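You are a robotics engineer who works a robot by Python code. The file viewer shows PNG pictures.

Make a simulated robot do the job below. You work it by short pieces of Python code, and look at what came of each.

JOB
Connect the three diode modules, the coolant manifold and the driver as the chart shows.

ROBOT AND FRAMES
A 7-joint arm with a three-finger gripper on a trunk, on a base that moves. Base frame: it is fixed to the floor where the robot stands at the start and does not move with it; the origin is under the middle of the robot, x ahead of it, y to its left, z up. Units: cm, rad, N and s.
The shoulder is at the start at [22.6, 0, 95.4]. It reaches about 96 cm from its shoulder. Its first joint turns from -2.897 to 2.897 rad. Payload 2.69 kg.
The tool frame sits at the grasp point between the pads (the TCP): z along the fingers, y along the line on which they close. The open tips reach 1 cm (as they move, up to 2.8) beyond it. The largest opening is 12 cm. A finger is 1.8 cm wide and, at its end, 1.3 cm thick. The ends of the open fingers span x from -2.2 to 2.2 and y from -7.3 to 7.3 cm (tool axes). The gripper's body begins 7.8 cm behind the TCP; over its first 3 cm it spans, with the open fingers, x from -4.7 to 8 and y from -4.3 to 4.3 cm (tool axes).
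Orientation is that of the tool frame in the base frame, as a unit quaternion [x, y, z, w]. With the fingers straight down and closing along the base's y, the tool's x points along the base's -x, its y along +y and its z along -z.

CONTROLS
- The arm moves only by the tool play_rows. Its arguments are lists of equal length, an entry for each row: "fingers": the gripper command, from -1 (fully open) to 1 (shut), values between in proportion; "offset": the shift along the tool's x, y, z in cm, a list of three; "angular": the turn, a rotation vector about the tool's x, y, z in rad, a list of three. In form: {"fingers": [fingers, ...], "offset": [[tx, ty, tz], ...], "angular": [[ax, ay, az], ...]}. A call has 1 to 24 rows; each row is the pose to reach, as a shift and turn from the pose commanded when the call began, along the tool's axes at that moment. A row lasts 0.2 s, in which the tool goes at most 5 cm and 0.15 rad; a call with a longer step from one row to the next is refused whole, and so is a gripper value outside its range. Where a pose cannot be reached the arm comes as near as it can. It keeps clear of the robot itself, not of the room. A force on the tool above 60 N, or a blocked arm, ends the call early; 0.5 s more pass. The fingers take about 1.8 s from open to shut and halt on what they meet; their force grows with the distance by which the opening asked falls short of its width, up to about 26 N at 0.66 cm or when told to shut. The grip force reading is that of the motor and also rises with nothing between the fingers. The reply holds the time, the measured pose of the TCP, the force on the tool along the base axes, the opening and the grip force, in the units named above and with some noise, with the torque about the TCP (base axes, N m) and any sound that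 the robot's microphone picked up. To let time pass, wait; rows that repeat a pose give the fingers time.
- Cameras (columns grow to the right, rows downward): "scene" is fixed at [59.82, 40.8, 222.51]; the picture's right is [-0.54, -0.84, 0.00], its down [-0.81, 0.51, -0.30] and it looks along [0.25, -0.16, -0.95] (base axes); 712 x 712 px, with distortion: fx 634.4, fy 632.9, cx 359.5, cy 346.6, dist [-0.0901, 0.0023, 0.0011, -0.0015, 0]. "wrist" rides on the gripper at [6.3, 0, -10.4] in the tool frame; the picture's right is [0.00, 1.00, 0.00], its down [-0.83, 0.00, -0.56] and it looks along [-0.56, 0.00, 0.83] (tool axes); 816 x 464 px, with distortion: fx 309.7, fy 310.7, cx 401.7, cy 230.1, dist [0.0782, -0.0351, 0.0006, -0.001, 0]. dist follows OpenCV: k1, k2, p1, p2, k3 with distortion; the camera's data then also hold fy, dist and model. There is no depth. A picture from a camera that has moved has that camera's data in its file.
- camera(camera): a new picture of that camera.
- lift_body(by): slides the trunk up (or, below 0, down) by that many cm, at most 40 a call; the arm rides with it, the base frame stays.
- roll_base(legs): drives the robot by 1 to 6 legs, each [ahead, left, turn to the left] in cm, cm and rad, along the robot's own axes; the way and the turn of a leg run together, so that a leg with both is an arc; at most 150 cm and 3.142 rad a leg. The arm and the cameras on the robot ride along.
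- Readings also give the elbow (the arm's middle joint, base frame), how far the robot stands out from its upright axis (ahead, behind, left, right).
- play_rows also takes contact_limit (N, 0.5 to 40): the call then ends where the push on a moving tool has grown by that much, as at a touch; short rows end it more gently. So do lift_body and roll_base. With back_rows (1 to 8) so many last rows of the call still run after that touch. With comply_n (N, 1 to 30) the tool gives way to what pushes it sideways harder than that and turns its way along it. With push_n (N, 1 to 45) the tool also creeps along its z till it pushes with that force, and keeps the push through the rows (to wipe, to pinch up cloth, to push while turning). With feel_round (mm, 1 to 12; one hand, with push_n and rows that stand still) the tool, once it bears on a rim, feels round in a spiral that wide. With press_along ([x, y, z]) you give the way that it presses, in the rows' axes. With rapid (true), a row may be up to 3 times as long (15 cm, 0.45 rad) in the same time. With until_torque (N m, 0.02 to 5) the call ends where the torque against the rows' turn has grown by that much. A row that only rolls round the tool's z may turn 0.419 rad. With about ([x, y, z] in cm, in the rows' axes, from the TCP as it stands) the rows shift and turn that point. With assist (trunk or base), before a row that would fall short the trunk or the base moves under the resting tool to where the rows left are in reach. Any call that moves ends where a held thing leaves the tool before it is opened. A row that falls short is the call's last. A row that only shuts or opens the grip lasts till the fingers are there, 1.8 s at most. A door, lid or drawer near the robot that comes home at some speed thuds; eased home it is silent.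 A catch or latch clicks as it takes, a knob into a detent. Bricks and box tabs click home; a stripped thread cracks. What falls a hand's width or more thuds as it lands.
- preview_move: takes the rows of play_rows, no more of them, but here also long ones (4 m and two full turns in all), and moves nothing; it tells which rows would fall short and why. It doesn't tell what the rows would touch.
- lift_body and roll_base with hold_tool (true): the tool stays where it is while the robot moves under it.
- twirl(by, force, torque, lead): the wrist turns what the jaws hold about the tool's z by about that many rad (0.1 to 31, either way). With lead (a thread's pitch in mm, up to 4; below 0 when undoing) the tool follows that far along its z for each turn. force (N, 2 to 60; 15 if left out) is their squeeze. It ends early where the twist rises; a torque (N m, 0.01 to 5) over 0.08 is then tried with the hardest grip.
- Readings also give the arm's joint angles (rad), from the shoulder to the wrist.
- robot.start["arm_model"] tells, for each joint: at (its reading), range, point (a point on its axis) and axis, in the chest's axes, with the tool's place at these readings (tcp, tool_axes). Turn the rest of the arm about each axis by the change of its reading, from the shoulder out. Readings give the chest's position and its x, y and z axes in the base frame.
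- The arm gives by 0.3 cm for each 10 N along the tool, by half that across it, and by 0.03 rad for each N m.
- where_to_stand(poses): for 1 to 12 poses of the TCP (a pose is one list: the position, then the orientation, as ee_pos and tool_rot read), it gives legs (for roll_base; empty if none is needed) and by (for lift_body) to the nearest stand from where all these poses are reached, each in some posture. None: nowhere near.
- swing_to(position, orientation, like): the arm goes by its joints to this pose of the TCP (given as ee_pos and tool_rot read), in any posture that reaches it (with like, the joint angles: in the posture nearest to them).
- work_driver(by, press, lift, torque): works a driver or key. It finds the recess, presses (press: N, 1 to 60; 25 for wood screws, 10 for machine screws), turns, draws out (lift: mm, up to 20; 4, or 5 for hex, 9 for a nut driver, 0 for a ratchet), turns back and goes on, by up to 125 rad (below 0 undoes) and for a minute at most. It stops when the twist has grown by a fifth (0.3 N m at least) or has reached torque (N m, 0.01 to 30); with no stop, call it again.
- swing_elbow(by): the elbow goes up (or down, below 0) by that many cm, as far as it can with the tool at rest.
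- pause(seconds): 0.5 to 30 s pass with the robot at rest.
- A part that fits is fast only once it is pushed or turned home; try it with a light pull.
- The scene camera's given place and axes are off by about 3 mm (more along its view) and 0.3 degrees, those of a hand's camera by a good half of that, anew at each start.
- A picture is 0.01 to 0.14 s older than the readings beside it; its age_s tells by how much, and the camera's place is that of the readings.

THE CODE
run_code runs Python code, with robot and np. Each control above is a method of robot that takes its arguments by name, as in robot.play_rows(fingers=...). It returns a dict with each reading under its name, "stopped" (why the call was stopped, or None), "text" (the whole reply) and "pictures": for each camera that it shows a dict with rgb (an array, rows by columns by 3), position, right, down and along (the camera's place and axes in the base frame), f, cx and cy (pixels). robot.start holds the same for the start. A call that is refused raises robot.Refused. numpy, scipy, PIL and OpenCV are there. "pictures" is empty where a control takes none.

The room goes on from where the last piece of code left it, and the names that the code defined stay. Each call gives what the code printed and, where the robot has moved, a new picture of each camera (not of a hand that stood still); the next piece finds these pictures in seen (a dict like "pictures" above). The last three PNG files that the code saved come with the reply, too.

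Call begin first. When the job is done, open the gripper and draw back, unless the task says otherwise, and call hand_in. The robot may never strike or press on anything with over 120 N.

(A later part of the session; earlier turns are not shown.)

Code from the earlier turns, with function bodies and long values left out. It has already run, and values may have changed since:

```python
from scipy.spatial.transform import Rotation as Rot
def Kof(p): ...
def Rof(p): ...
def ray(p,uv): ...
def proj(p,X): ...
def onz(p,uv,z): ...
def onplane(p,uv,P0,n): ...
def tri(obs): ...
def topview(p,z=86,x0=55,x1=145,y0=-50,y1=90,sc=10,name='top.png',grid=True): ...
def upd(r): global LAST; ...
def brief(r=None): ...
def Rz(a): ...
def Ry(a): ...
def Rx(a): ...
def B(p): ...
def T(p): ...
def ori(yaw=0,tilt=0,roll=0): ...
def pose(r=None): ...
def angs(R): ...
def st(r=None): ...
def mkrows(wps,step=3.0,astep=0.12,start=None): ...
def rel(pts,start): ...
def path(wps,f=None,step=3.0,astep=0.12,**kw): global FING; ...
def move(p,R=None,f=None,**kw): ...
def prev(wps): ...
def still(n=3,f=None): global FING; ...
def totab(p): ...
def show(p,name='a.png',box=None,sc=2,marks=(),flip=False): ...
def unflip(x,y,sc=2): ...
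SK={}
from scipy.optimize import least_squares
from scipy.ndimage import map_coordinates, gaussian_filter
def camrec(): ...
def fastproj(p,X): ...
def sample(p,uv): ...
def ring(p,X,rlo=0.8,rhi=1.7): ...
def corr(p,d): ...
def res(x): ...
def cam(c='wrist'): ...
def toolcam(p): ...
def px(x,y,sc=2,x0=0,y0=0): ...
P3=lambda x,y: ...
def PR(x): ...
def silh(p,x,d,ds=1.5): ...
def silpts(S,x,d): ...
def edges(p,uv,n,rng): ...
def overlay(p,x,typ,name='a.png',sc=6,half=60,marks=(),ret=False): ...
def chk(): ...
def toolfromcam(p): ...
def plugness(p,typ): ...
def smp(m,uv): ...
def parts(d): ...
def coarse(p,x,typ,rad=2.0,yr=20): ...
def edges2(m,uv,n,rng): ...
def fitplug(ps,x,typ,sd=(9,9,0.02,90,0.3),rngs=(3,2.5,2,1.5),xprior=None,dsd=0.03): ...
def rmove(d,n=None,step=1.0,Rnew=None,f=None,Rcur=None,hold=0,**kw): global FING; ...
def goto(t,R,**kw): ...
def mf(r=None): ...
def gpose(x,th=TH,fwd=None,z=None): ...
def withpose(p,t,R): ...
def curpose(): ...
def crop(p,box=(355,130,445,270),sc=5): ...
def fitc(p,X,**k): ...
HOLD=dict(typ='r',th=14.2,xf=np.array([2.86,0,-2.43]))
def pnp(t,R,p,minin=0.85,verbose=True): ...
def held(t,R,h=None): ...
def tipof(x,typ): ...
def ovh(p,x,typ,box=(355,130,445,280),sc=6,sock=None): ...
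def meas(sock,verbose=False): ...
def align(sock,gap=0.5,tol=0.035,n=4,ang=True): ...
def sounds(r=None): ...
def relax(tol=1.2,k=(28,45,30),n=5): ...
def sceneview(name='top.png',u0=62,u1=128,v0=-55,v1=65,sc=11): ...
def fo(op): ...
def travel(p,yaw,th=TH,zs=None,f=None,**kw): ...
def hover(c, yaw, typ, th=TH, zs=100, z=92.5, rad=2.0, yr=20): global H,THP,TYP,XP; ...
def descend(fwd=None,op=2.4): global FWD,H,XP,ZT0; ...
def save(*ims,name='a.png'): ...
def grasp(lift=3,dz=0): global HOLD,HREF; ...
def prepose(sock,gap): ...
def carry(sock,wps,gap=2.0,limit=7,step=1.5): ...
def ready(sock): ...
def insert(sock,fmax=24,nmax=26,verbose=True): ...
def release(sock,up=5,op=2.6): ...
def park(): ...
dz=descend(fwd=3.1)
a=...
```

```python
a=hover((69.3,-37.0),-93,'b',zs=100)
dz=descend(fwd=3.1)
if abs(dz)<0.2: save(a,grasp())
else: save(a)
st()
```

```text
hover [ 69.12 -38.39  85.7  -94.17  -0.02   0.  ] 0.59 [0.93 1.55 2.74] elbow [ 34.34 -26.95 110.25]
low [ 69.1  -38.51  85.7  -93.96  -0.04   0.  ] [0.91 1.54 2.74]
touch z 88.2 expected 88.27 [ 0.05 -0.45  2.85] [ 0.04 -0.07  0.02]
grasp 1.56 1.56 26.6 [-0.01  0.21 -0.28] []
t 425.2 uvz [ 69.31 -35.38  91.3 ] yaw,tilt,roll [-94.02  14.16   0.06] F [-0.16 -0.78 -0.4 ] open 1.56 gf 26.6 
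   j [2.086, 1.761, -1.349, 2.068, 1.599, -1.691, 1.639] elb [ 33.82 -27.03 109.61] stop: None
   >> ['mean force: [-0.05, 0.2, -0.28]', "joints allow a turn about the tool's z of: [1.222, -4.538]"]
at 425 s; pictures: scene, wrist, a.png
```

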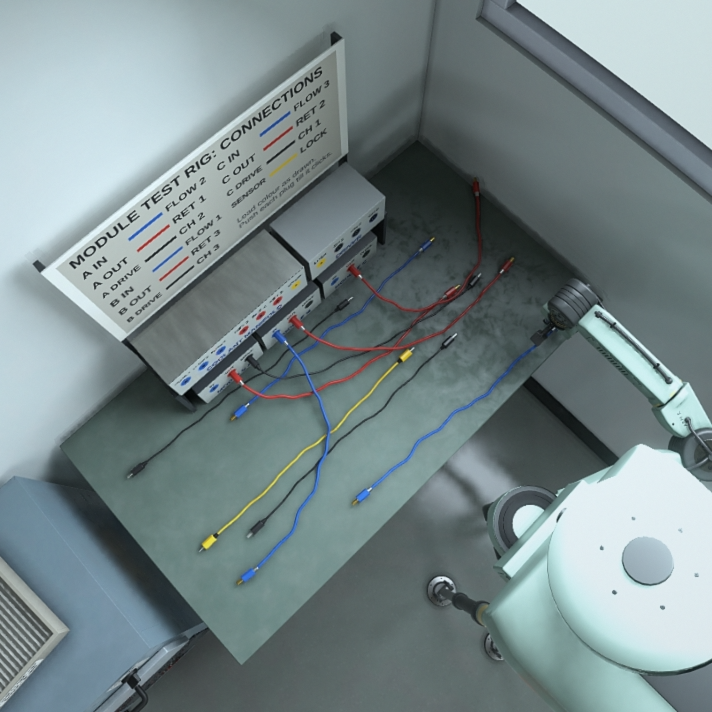

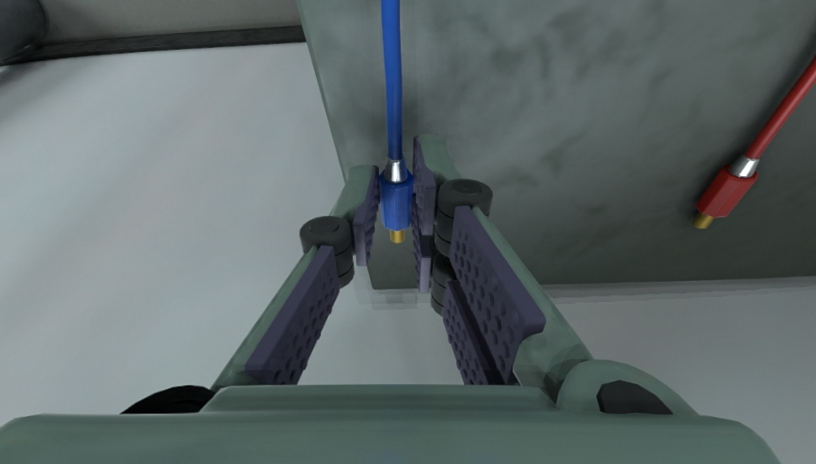

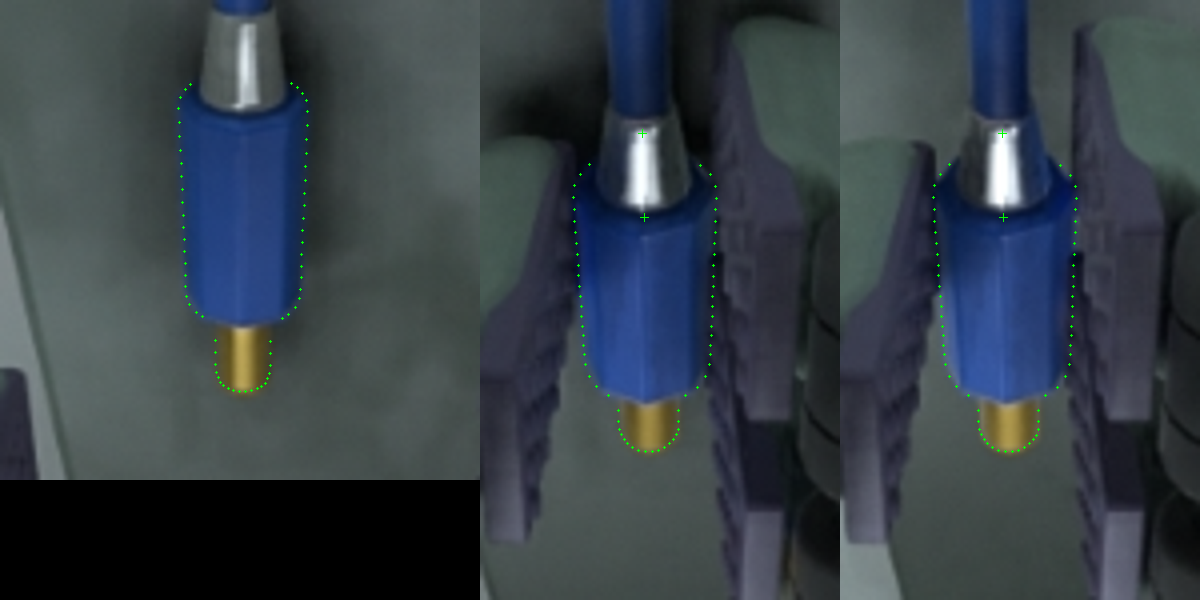

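```python
HOLD['xf'][0]=3.15
def plug(sock,wps,gap=1.5,**kw):
    if not carry(sock,wps,gap=gap,**kw): return False
    a=ready(sock); ok=insert(sock,verbose=False)
    if ok: save(a,release(sock))
    else: save(a,ovh(*[meas(sock)[i] for i in (2,3)],HOLD['typ'],sc=5,sock=sock))
    return ok
plug('C_IN',[(72,-35,95,-88),(86,-32,98,-70),(96,-22,99,-45),(101,-12,98,-15),(104.5,-7.1,95,0)])
```

```text
carried [105.95  -7.24  92.5 ] [-0.1  13.87  0.24] [-0.16  0.1  -0.09] 1.56 elbow [ 68.93 -23.52 108.24]
  err [-1.36 -0.11 -0.  ] yaw,pitch [ 0.13 -0.11]
  err [-0.47  0.04  0.01] yaw,pitch [ 0.19 -0.16]
  err [-0.52 -0.02 -0.02] yaw,pitch [ 0.1  -0.16]
INSERT C_IN snapped err [1.47 0.01 0.01] T [-0.01  0.39 -0.02]
pull test [ 5.33 -0.39 -1.82] depth 1.47 -> 1.47 []
released []
at 479 s; pictures: scene, wrist, a.png
```

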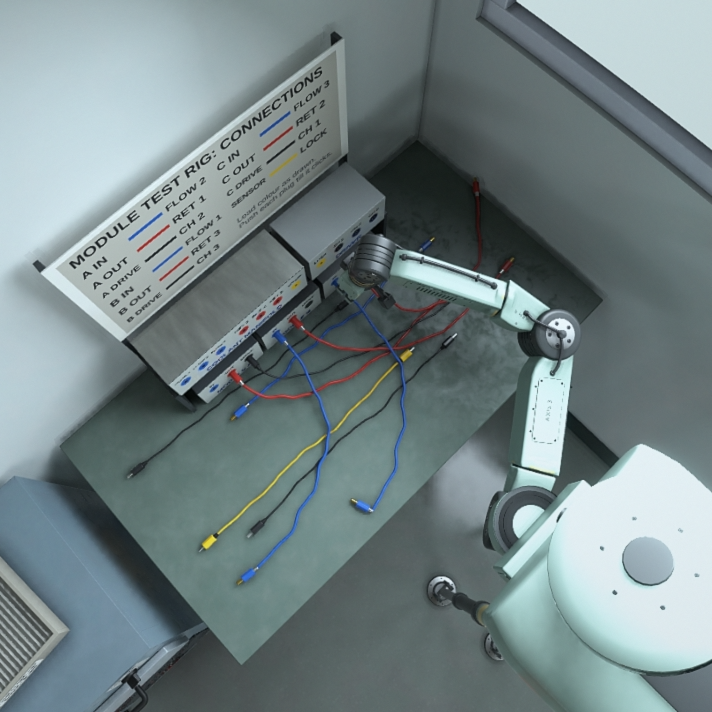

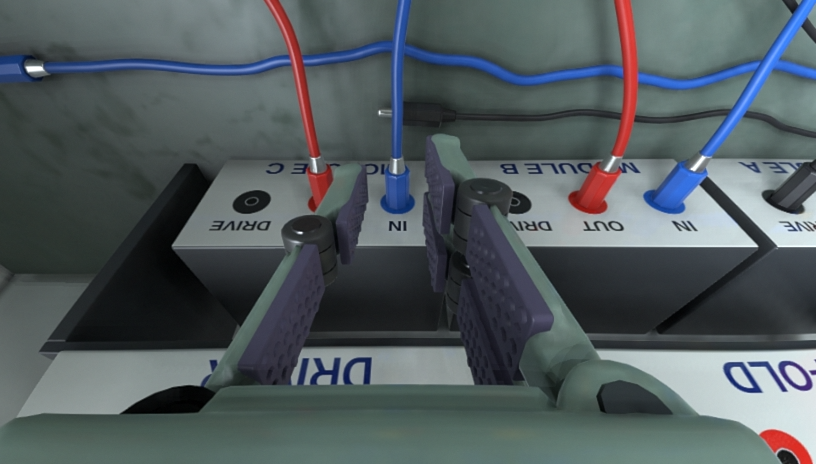

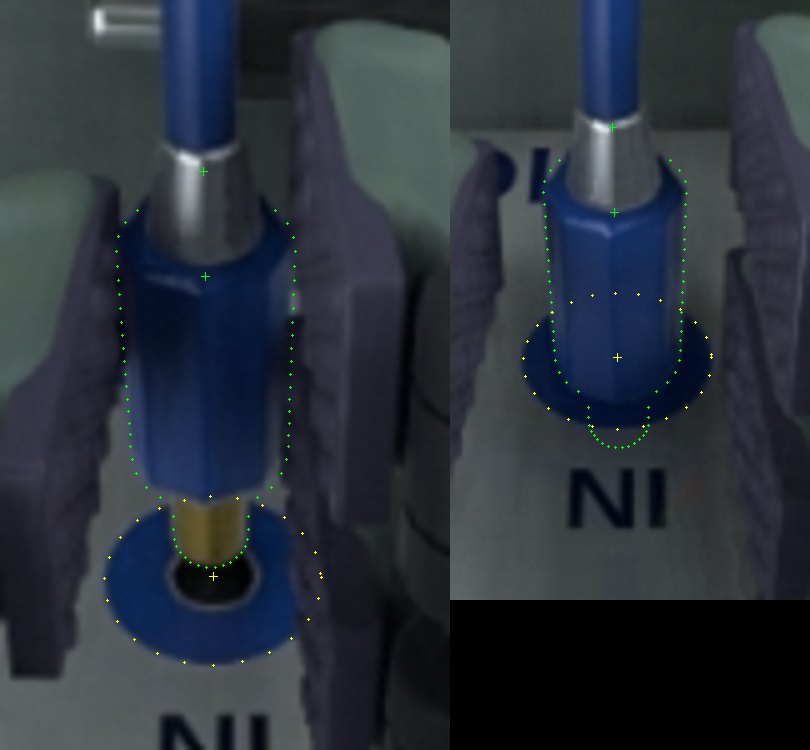

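```python
travel((92,5,110),0,20,zs=110,f=0)
r=upd(robot.roll_base(legs=[[0,15,0]])); print(r['robot x, y, heading'],T(r['robot x, y, heading'][:2]+[0]),r['stopped'])
still(2); t,R,p=curpose(); pnp(t,R,p); st()
prev([((100,45,105),ori(60,14)),((110.8,50.5,100),ori(87,14)),((110.8,50.5,88.3),ori(87,14))])
```

```text
[21.29, 24.66, 0.204] [25.76 19.94  0.  ] None
pnp ['B_DR', 'C_DR', 'F2', 'R1', 'R2', 'LOCK', 'CH1', 'F3', 'CH2'] [ 0.07 -0.02 -0.01] [-0.03  0.07  0.15] res 0.0740952735198448
t 484.2 uvz [ 91.98  20.   110.07] yaw,tilt,roll [-0.27 19.67  0.04] F [-0.53 -0.61  0.3 ] open 5.97 gf 0.1 
   j [1.14, 2.012, -1.002, 1.92, 1.916, -1.696, 0.96] elb [ 64.22  -7.12 119.14] stop: None
   >> ['mean force: [-0.36, -0.07, 0.14]', "joints allow a turn about the tool's z of: [0.873, -4.014]"]
every row is in reach
at 484 s; pictures: scene, wrist
```

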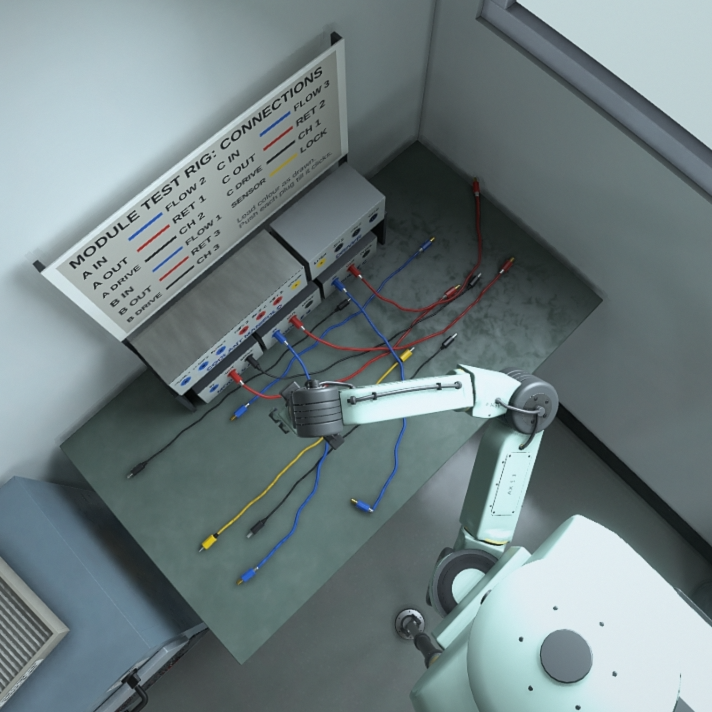

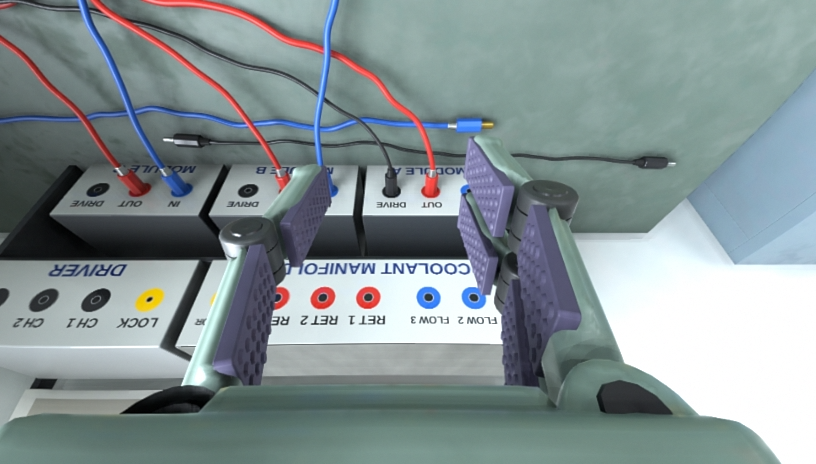

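```python
travel((98,51,105),87,14,zs=108)
a=hover((110.9,52.3),86,'k',zs=105)
dz=descend(fwd=3.1)
if abs(dz)<0.2: save(a,grasp())
else: save(a)
st()
```

```text
hover [111.12  54.41  85.7   86.69  -0.02   0.  ] 0.51 [0.89 1.52 2.74] elbow [ 83.56  23.59 108.12]
low [111.04  54.33  85.7   86.4   -0.04   0.  ] [0.84 1.5  2.73]
touch z 88.3 expected 88.27 [ 0.55 -0.06  1.53] [-0.05  0.04 -0.01]
grasp 1.6 1.6 26.1 [-0.04 -0.25 -0.28] []
t 505.1 uvz [110.85  51.47  91.18] yaw,tilt,roll [86.57 14.18  0.15] F [ 0.15 -0.75  0.2 ] open 1.6 gf 26.1 
   j [0.049, 1.698, -1.412, 0.852, 1.723, -1.581, -0.677] elb [ 83.68  21.99 106.99] stop: None
   >> ['mean force: [0.01, -0.25, -0.28]', "joints allow a turn about the tool's z of: [3.665, -2.269]"]
at 505 s; pictures: scene, wrist, a.png
```

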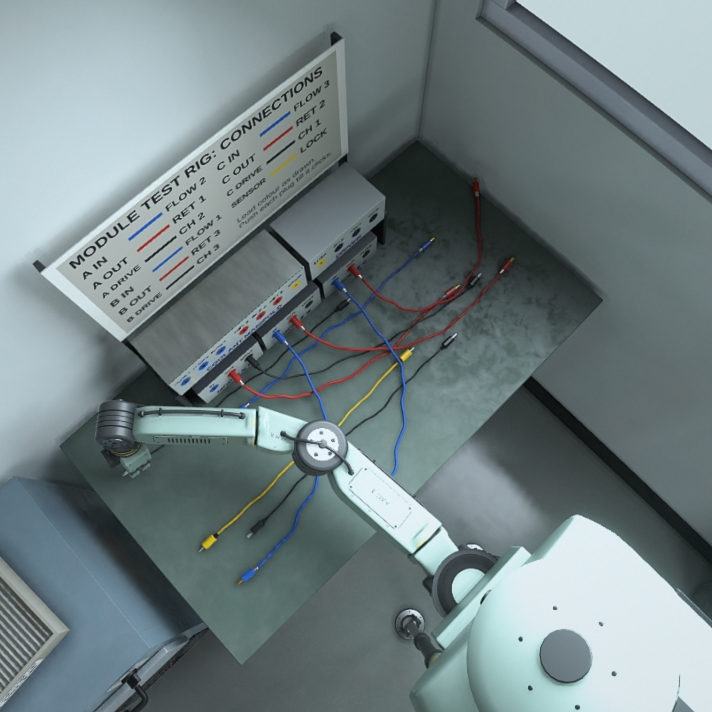

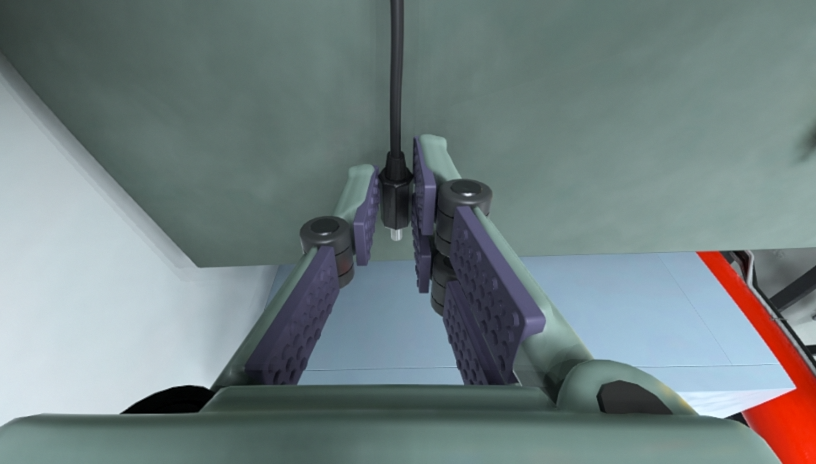

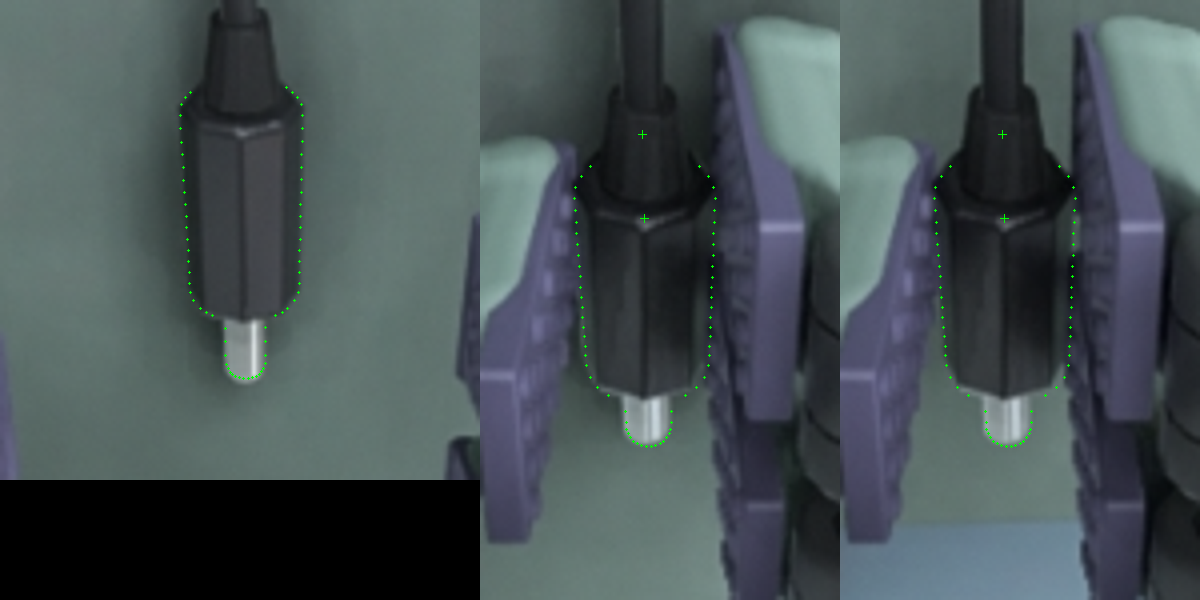

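```python
wps=[((107,57,96),ori(87,18)),((103,58,110),ori(80,35)),((100,58,125),ori(70,55))]
prev(wps); path(wps,step=1.5,astep=0.08,contact_limit=5); still(3); st()
```

```text
every row is in reach
t 521.9 uvz [ 99.7   57.93 125.  ] yaw,tilt,roll [70.05 55.08 -0.33] F [-0.1   0.02 -1.  ] open 1.6 gf 25.9 
   j [0.278, 1.922, -0.967, 1.318, 1.803, -1.257, 0.012] elb [ 80.49  14.2  116.26] stop: None
   >> ['mean force: [0.21, -0.41, -0.5]', "joints allow a turn about the tool's z of: [2.967, -2.967]"]
at 522 s; pictures: scene, wrist
```

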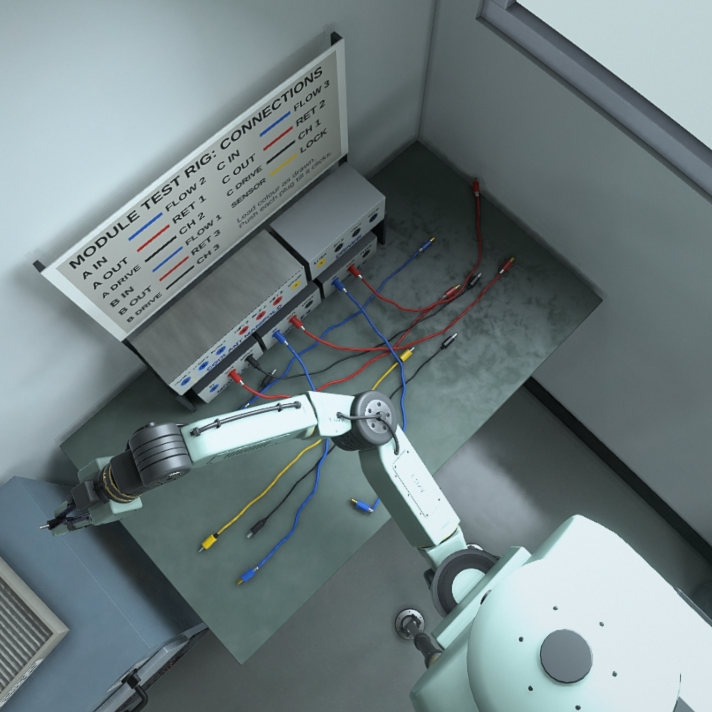

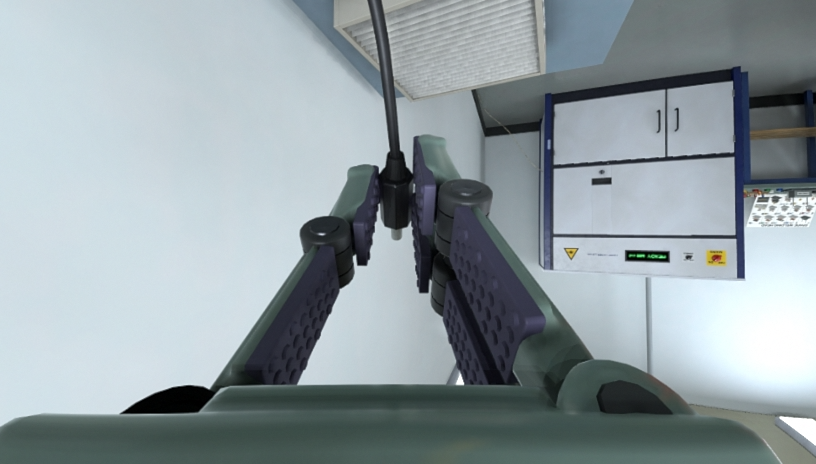

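```python
wps=[((100,68,131),ori(70,62)),((98,66,138),ori(60,70))]
prev(wps); path(wps,step=1.2,astep=0.08,contact_limit=4); still(3); st()
```

```text
every row is in reach
t 531.1 uvz [ 98.08  65.95 138.06] yaw,tilt,roll [59.96 69.71  0.24] F [-0.8   0.06 -0.5 ] open 1.6 gf 26.2 
   j [-0.045, 1.988, -0.796, 1.122, 1.351, -1.246, 0.25] elb [ 79.78  24.44 118.8 ] stop: None
   >> ['mean force: [0.26, -0.22, -0.49]', "joints allow a turn about the tool's z of: [2.793, -3.142]"]
at 531 s; pictures: scene, wrist
```

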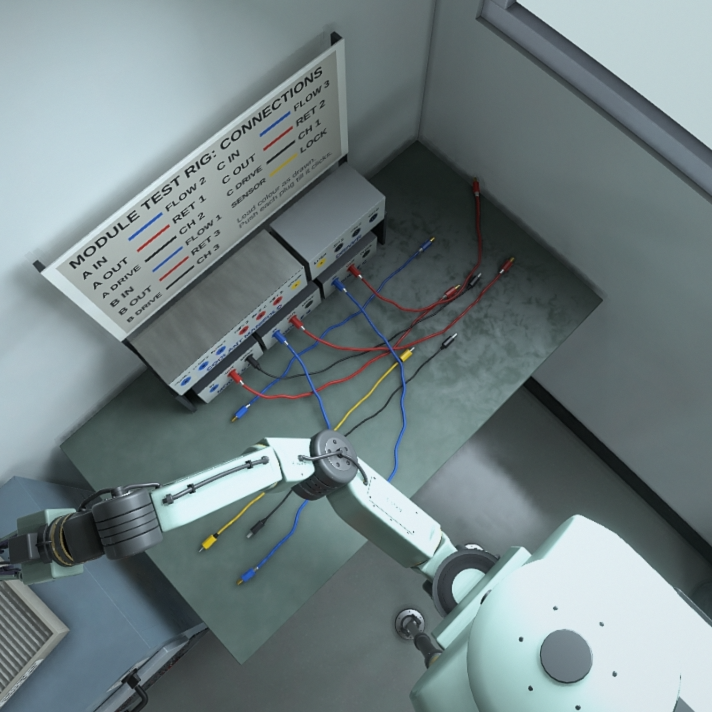

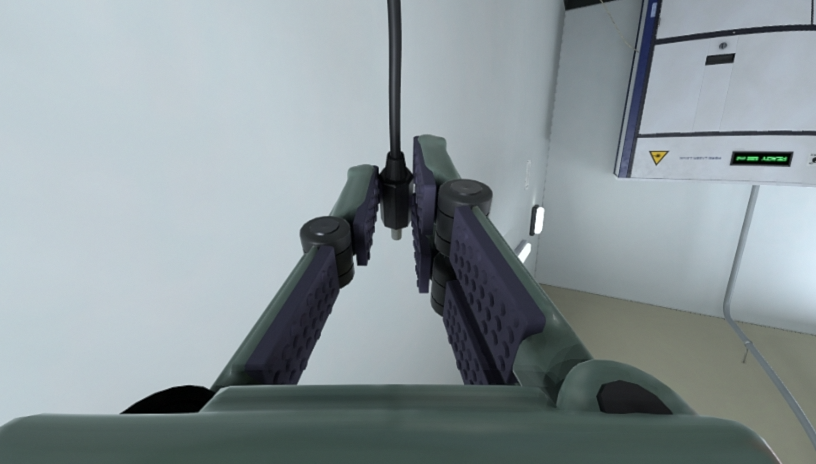

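```python
wps=[((97,56,147),ori(35,78)),((90,46,150),ori(0,82)),((79,34,149),ori(-25,82))]
prev(wps+[((79,32,140),ori(-25,75)),((92,18,128),ori(-30,50)),((100,6,108),ori(-15,25))])
path(wps,step=1.0,astep=0.06); still(8); st()
```

```text
every row is in reach
t 545.3 uvz [ 78.91  34.   148.77] yaw,tilt,roll [-25.14  82.08   0.03] F [ 1.25 -0.36 -0.1 ] open 1.6 gf 26.0 
   j [-1.23, 1.894, 0.035, 1.553, -1.712, -1.637, -0.3] elb [ 59.26  51.62 116.66] stop: None
   >> ['mean force: [-0.09, -0.05, -0.35]', "joints allow a turn about the tool's z of: [3.316, -2.793]"]
at 546 s; pictures: scene, wrist
```

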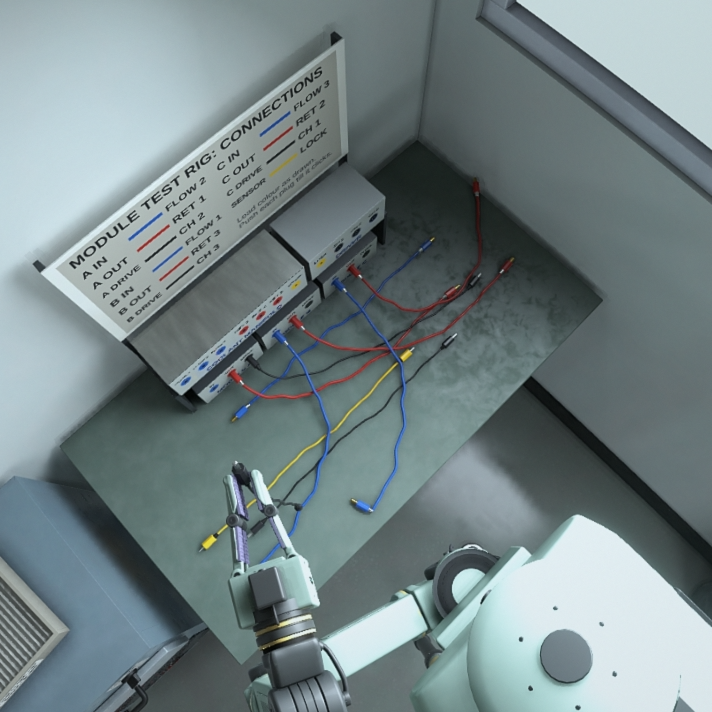

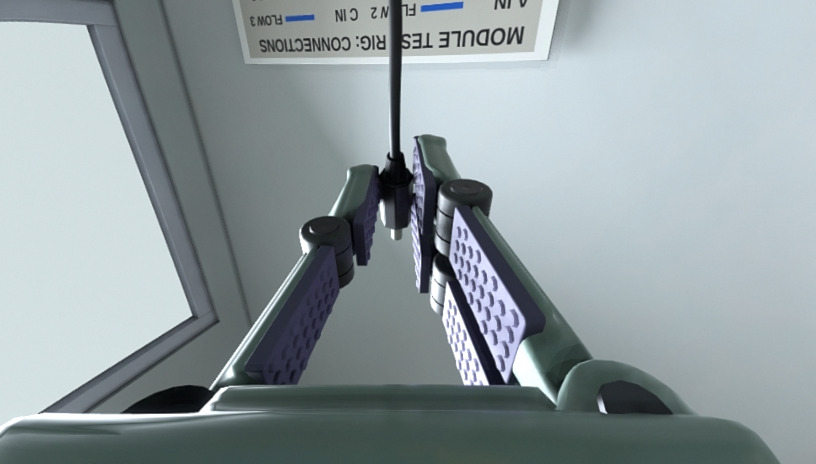

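```python
path([((75,31,147),ori(-25,82))],step=0.4); still(10)
wps=[((75,31,142),ori(-25,80)),((79,27,138),ori(-28,72)),((90,16,126),ori(-30,50)),((98,7,110),ori(-20,28)),((102,2,99),ori(-5,14))]
prev(wps); path(wps,step=1.2,astep=0.07,contact_limit=5); still(3); st()
```

```text
every row is in reach
t 583.9 uvz [102.18   2.23  98.89] yaw,tilt,roll [-5.2  14.27  0.14] F [-0.28 -0.35  0.1 ] open 1.6 gf 25.5 
   j [-0.487, 1.847, 1.316, 1.604, -1.641, -1.686, -1.052] elb [ 80.06  33.39 112.71] stop: None
   >> ['mean force: [0.08, 0.02, 0.03]', "joints allow a turn about the tool's z of: [4.014, -1.92]"]
at 584 s; pictures: scene, wrist
```

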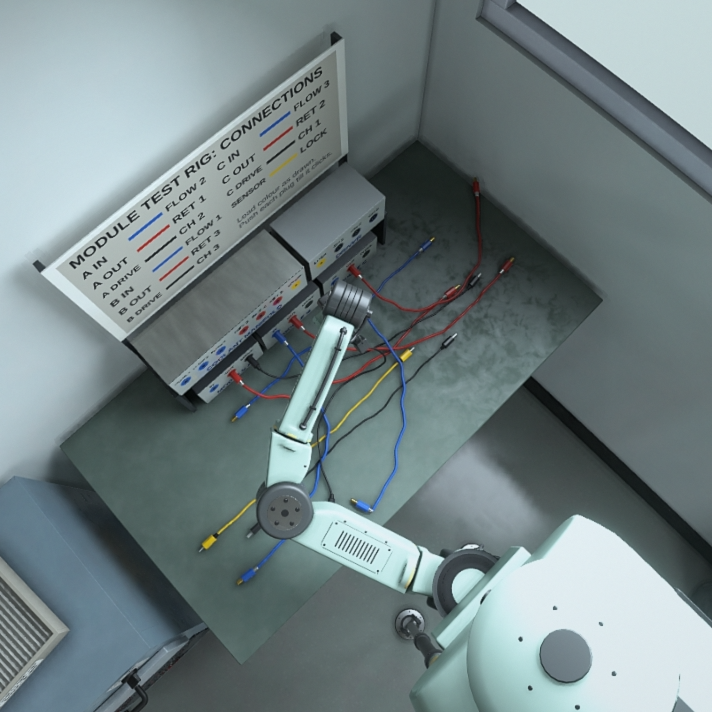

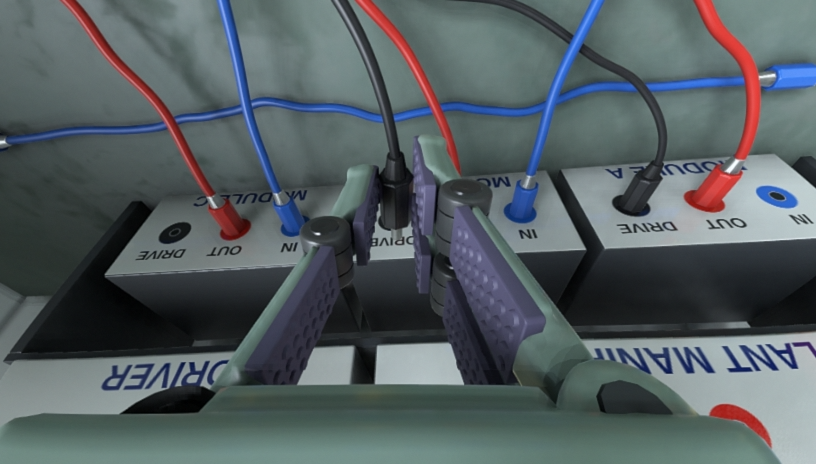

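```python
def ring2(p,X):
    X=np.array(X,float); c=(X-p['position'])@Rof(p)
    if c[2]<1 or np.hypot(c[0],c[1])/c[2]>1.4: return None
    uv=fastproj(p,X)
    if not(20<uv[0]<796 and 15<uv[1]<380): return None
    th=np.linspace(0,2*np.pi,64,endpoint=False); R0=1.195
    for w in (0.4,0.25,0.15):
        rr=np.arange(R0-w-0.08,R0+w+0.081,0.02)
        P=X+np.stack([0*np.outer(th,rr),np.outer(np.cos(th),rr),np.outer(np.sin(th),rr)],-1)
        im=sample(p,fastproj(p,P)); g=np.linalg.norm(np.gradient(gaussian_filter(im,(0,2,0)),axis=1),axis=-1)
        i=np.clip(np.argmax(g[:,4:-4],1)+4,4,len(rr)-5); idx=i[:,None]+np.arange(-4,5); ww=np.take_along_axis(g,idx,1)**2
        re=(ww*rr[idx]).sum(1)/(ww.sum(1)+1e-9); gm=g[np.arange(64),i]
        out=im[np.arange(64),np.minimum(i+7,len(rr)-1)]; grey=(out.max(1)-out.min(1))/(out.max(1)+1)<0.22
        ok=(gm>0.35*np.percentile(gm,80))&grey
        if ok.sum()<16: return None
        pts=np.stack([re*np.cos(th),re*np.sin(th)],1)[ok]
        gg=np.arange(-w,w+.001,0.03); C=np.stack(np.meshgrid(gg,gg),-1).reshape(-1,2)
        sc=np.exp(-((np.linalg.norm(pts[None]-C[:,None],axis=2)-R0)/0.04)**2).sum(1); c0=C[np.argmax(sc)]
        f=least_squares(lambda a:np.linalg.norm(pts-a,axis=1)-R0,c0,loss='cauchy',f_scale=0.02)
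        X=X+np.array([0,f.x[0],f.x[1]])
    good=np.abs(f.fun)<0.04; n=pts[good]/np.linalg.norm(pts[good],axis=1)[:,None]
    return X,good.sum()/64,(np.linalg.eigvalsh(n.T@n)[0]/32 if good.sum()>3 else 0)
def pnp(t,R,p,verbose=True):
    ob=[]
    for k in SK:
        q=ring2(p,SK[k])
        if q and q[1]>=0.4 and q[2]>0.22 and np.linalg.norm(q[0]-SK[k])<0.45: ob.append((k,fastproj(p,q[0]),0.12/q[1]**2))
    def rs(y):
        pp=withpose(p,t+y[:3],Rot.from_rotvec(y[3:]).as_matrix()@R)
        return np.concatenate([(fastproj(pp,SK[k])-uv)/sg for k,uv,sg in ob]+[y[:3]/0.07,y[3:]/0.002])
    f=least_squares(rs,np.zeros(6),x_scale=[.1]*3+[.002]*3,loss='soft_l1'); y=f.x
    t2=t+y[:3]; R2=Rot.from_rotvec(y[3:]).as_matrix()@R
    if verbose: print('pnp',[(k,round(0.12/sg,2)) for k,_,sg in ob],y[:3],np.degrees(y[3:]),'res',f.fun[:-6])
    return t2,R2,withpose(p,t2,R2)
carry('B_DR',[(104.5,0.85,95,0)],gap=1.5); print(meas('B_DR',True)[4]); a=ready('B_DR'); print(meas('B_DR',True)[4]); save(a)
```

```text
carried [105.88   0.81  92.72] [ 0.72 13.89  0.25] [ 0.08 -0.19  0.02] 1.6 elbow [ 81.88  31.13 109.42]
pnp [('A_DR', np.float64(0.56)), ('B_IN', np.float64(0.56)), ('B_DR', np.float64(0.54)), ('C_IN', np.float64(0.52)), ('C_OUT', np.float64(0.56)), ('C_DR', np.float64(1.0))] [ 0.09 -0.03 -0.04] [-0.1   0.    0.04] res [ 0.14 -0.01 -0.63  0.03  0.39 -0.21  0.02 -0.21 -0.05  0.15  0.01  0.13]
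[-1.53 -0.03  0.15]
  err [-1.53 -0.03  0.15] yaw,pitch [ 0.8  -0.26]
  err [-0.43  0.03 -0.06] yaw,pitch [0.32 0.16]
  err [-0.49 -0.04  0.02] yaw,pitch [0.3 0.2]
  err [-0.54 -0.   -0.06] yaw,pitch [0.32 0.14]
pnp [('A_DR', np.float64(0.54)), ('B_IN', np.float64(0.54)), ('B_DR', np.float64(0.49)), ('C_IN', np.float64(0.52)), ('C_OUT', np.float64(0.54)), ('C_DR', np.float64(1.0))] [ 0.12  0.01 -0.02] [-0.06 -0.    0.1 ] res [ 0.14  0.09 -0.56 -0.21  0.69  0.03 -0.07 -0.2  -0.3   0.12  0.13  0.12]
[-0.54 -0.01 -0.03]
at 591 s; pictures: scene, wrist, a.png
```

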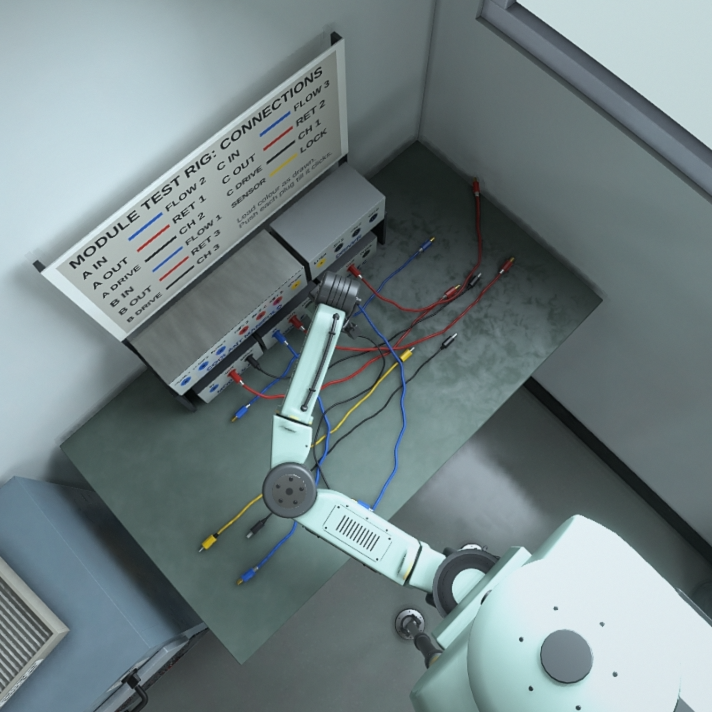

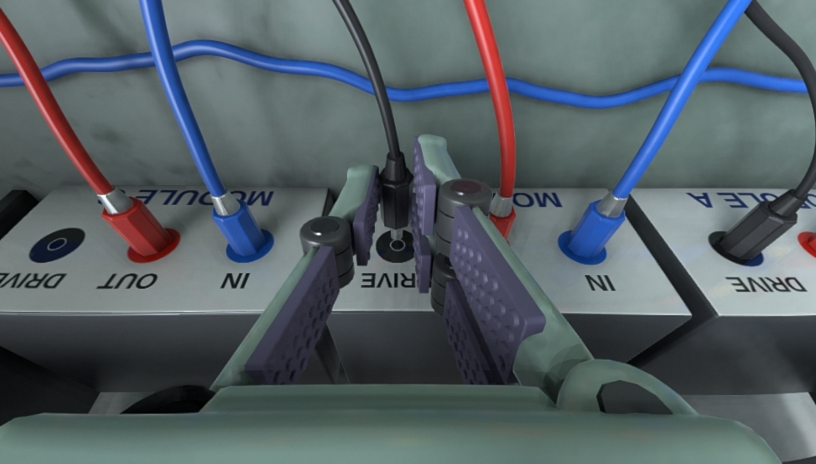

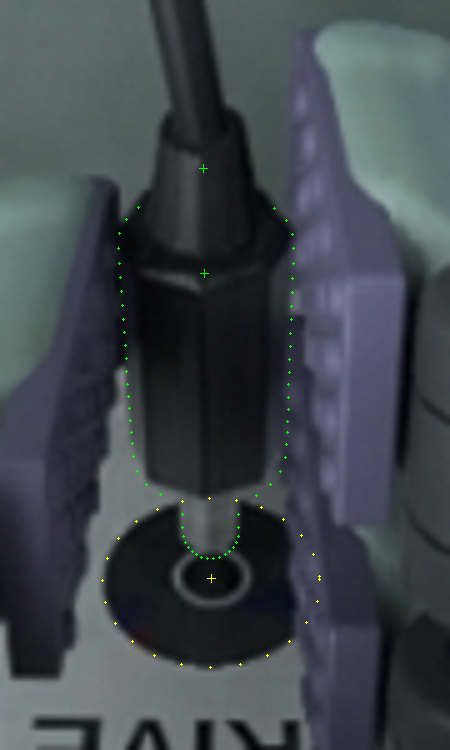

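```python
if insert('B_DR',verbose=False):
    a=release('B_DR')
    prev([((100,1,102),ori(0,14)),((100,15,102),ori(45,14)),((104,28,102),ori(90,14)),((105,26,88.3),ori(90,14))])
    save(a)
st()
```

```text
INSERT B_DR snapped err [1.48 0.03 0.06] T [0.06 0.39 0.2 ]
pull test [ 5.85 -2.45 -0.16] depth 1.47 -> 1.47 []
released []
every row is in reach
t 620.3 uvz [105.64   0.99  97.54] yaw,tilt,roll [-0.37 14.18 -0.11] F [ 0.16 -0.24  0.2 ] open 2.55 gf 0.0 
   j [-0.401, 1.827, 1.372, 1.468, -1.59, -1.672, -1.072] elb [ 81.22  30.62 111.45] stop: None
   >> ["joints allow a turn about the tool's z of: [4.014, -1.92]"]
at 620 s; pictures: scene, wrist, a.png
```

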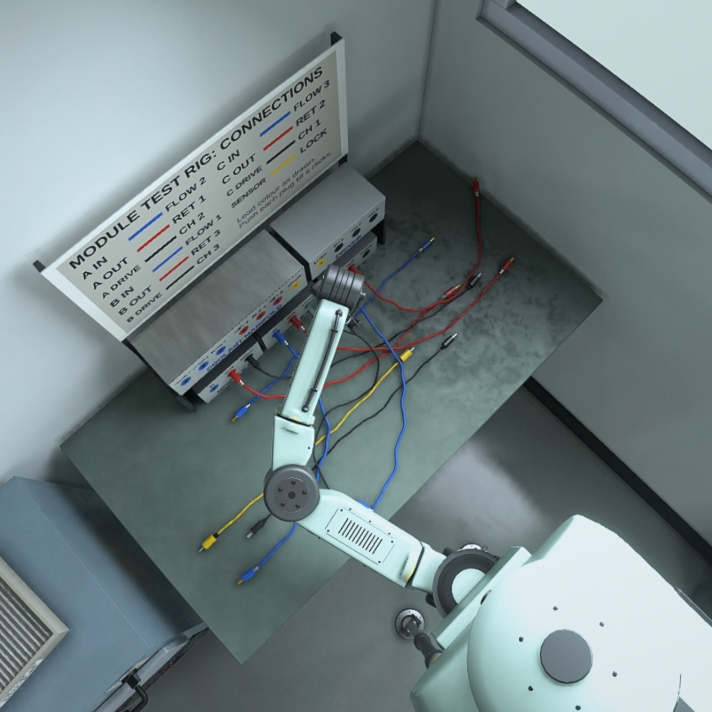

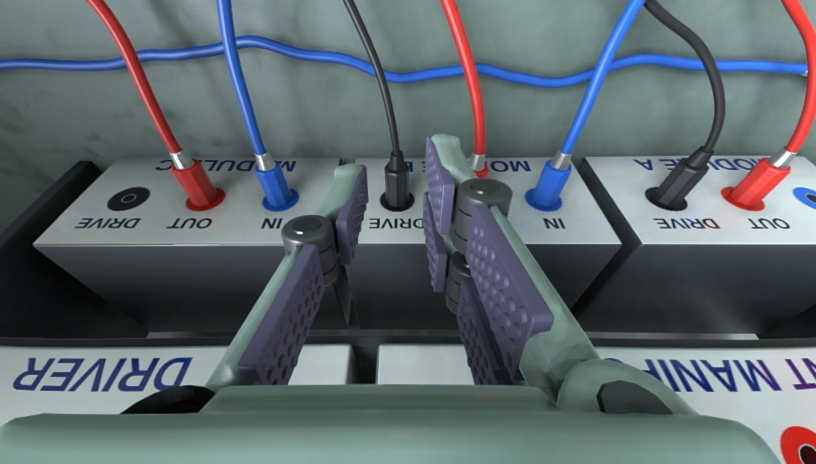

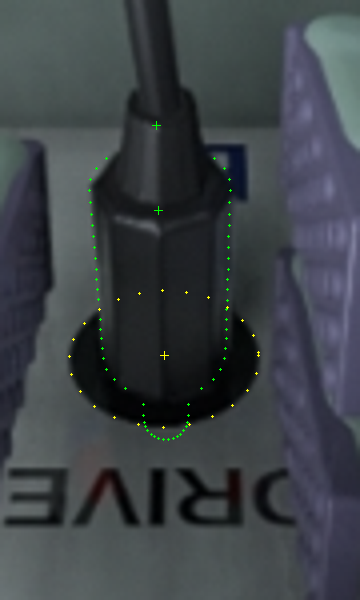

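```python
path([((101,1,100),ori(0,14)),((100,15,100),ori(45,14)),((102,27,100),ori(88,14))])
a=hover((105.0,27.8),90,'b',zs=100,z=94); save(a); st()
```

```text
hover [104.87  29.6   85.7   91.82   0.01   0.  ] 0.6 [0.98 1.53 2.75] elbow [ 75.47  42.12 111.85]
t 625.9 uvz [104.98  27.64  93.83] yaw,tilt,roll [90.02 14.23  0.2 ] F [0.73 0.06 0.9 ] open 4.96 gf 0.1 
   j [-0.768, 1.84, 1.492, 1.435, -1.634, -1.84, -2.22] elb [ 75.47  42.12 111.85] stop: None
   >> ['mean force: [0.09, 0.28, 0.0]', "joints allow a turn about the tool's z of: [5.236, -0.873]"]
at 626 s; pictures: scene, wrist, a.png
```

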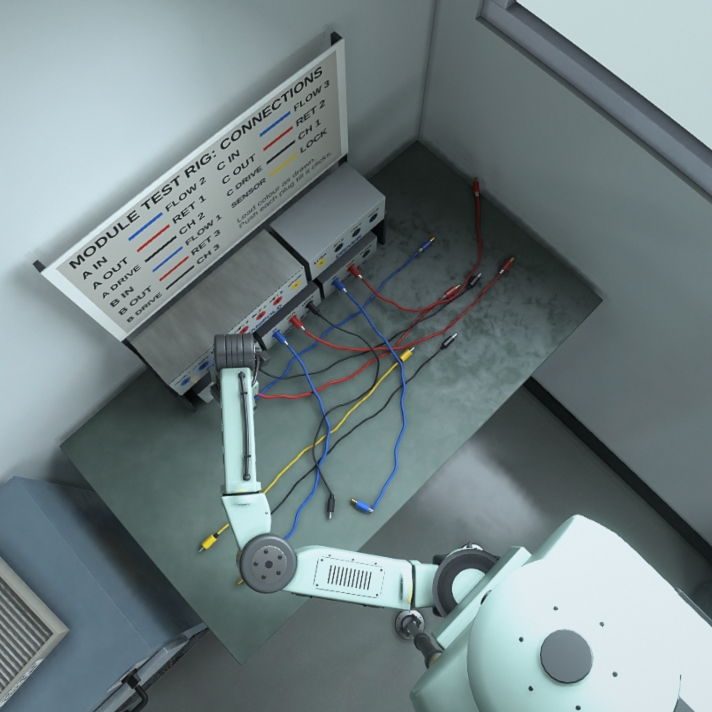

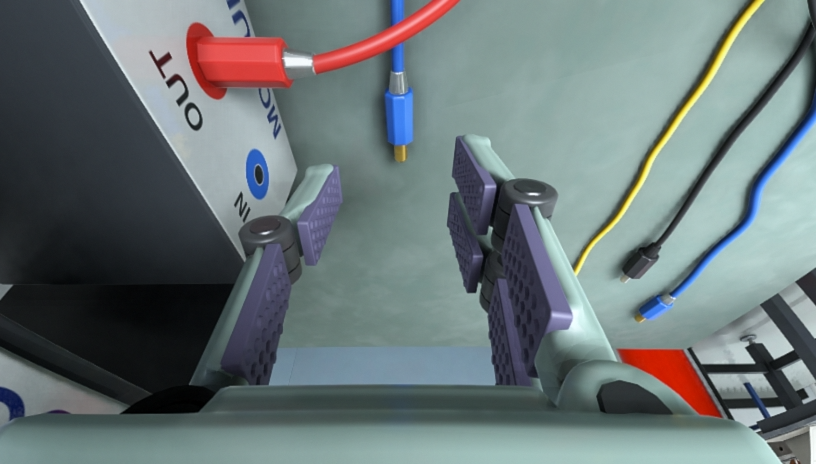

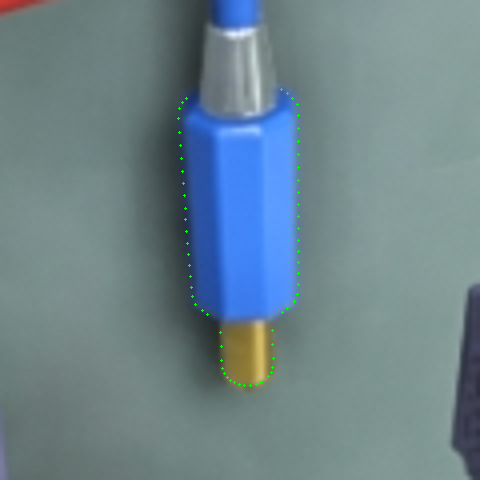

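```python
dz=descend(fwd=3.1)
if abs(dz)<0.2:
    save(grasp(lift=1.2))
    wps=[((105,40,90),ori(91,14)),((105,56,94),ori(90,18)),((104,60,108),ori(85,32))]
    prev(wps); path(wps,step=1.2,astep=0.08,contact_limit=4); still(3); st()
```

```text
low [104.84  29.6   85.7   91.82  -0.02   0.  ] [0.93 1.54 2.73]
touch z 88.23 expected 88.27 [0.11 0.34 3.75] [-0.04  0.07 -0.02]
grasp 1.47 1.47 25.8 [ 0.28 -0.07 -0.42] []
every row is in reach
t 658.8 uvz [104.03  59.91 108.15] yaw,tilt,roll [85.01 32.14 -0.09] F [-0.24 -0.67  0.3 ] open 1.47 gf 25.8 
   j [-1.005, 2.04, 1.58, 1.005, -1.41, -1.747, -1.407] elb [ 68.19  45.63 118.18] stop: None
   >> ['mean force: [-0.01, -0.04, -0.24]', "joints allow a turn about the tool's z of: [4.363, -1.571]"]
at 659 s; pictures: scene, wrist, a.png
```

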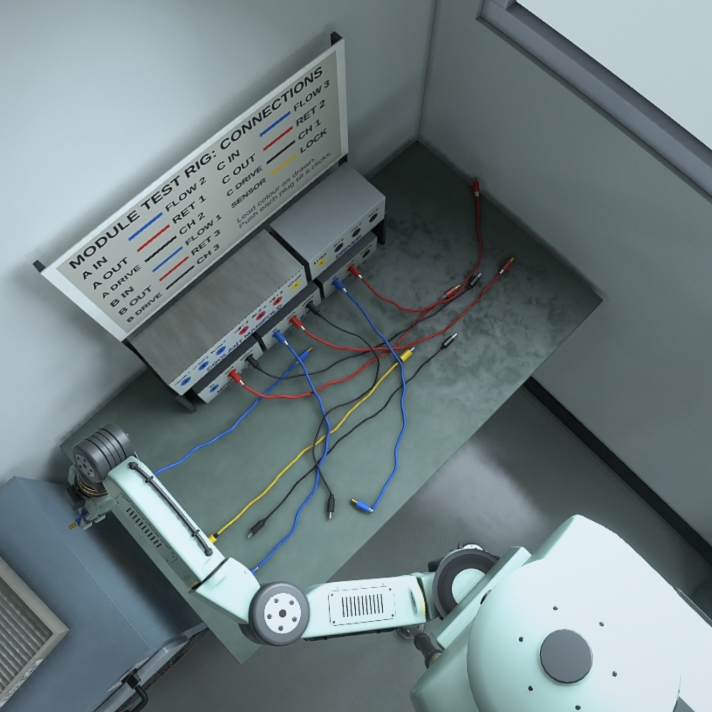

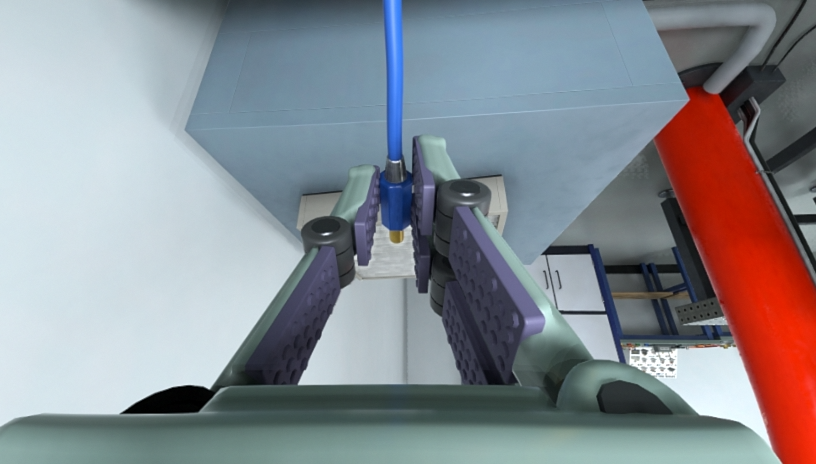

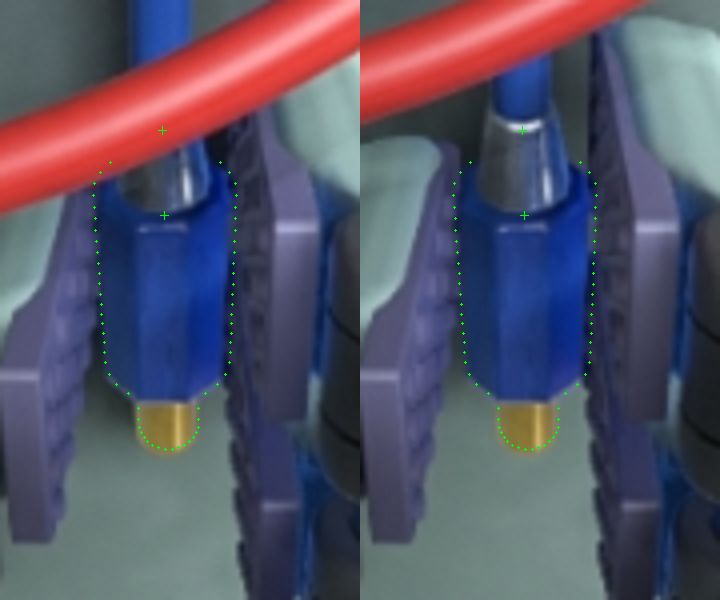

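```python
HOLD['xf'][0]=3.17
wps=[((103,69,118),ori(82,45)),((101,70,130),ori(75,60)),((98,66,138),ori(60,70))]
prev(wps); path(wps,step=1.2,astep=0.08,contact_limit=4); still(3); st()
```

```text
every row is in reach
t 674.5 uvz [ 98.04  65.98 137.97] yaw,tilt,roll [60.22 70.07 -0.18] F [0.96 0.21 0.7 ] open 1.47 gf 25.9 
   j [-1.168, 2.002, 0.829, 1.134, -0.637, -1.625, -0.709] elb [ 62.84  48.29 119.54] stop: None
   >> ['mean force: [0.3, 0.09, -0.16]', "joints allow a turn about the tool's z of: [0.873, -3.142]"]
at 675 s; pictures: scene, wrist
```

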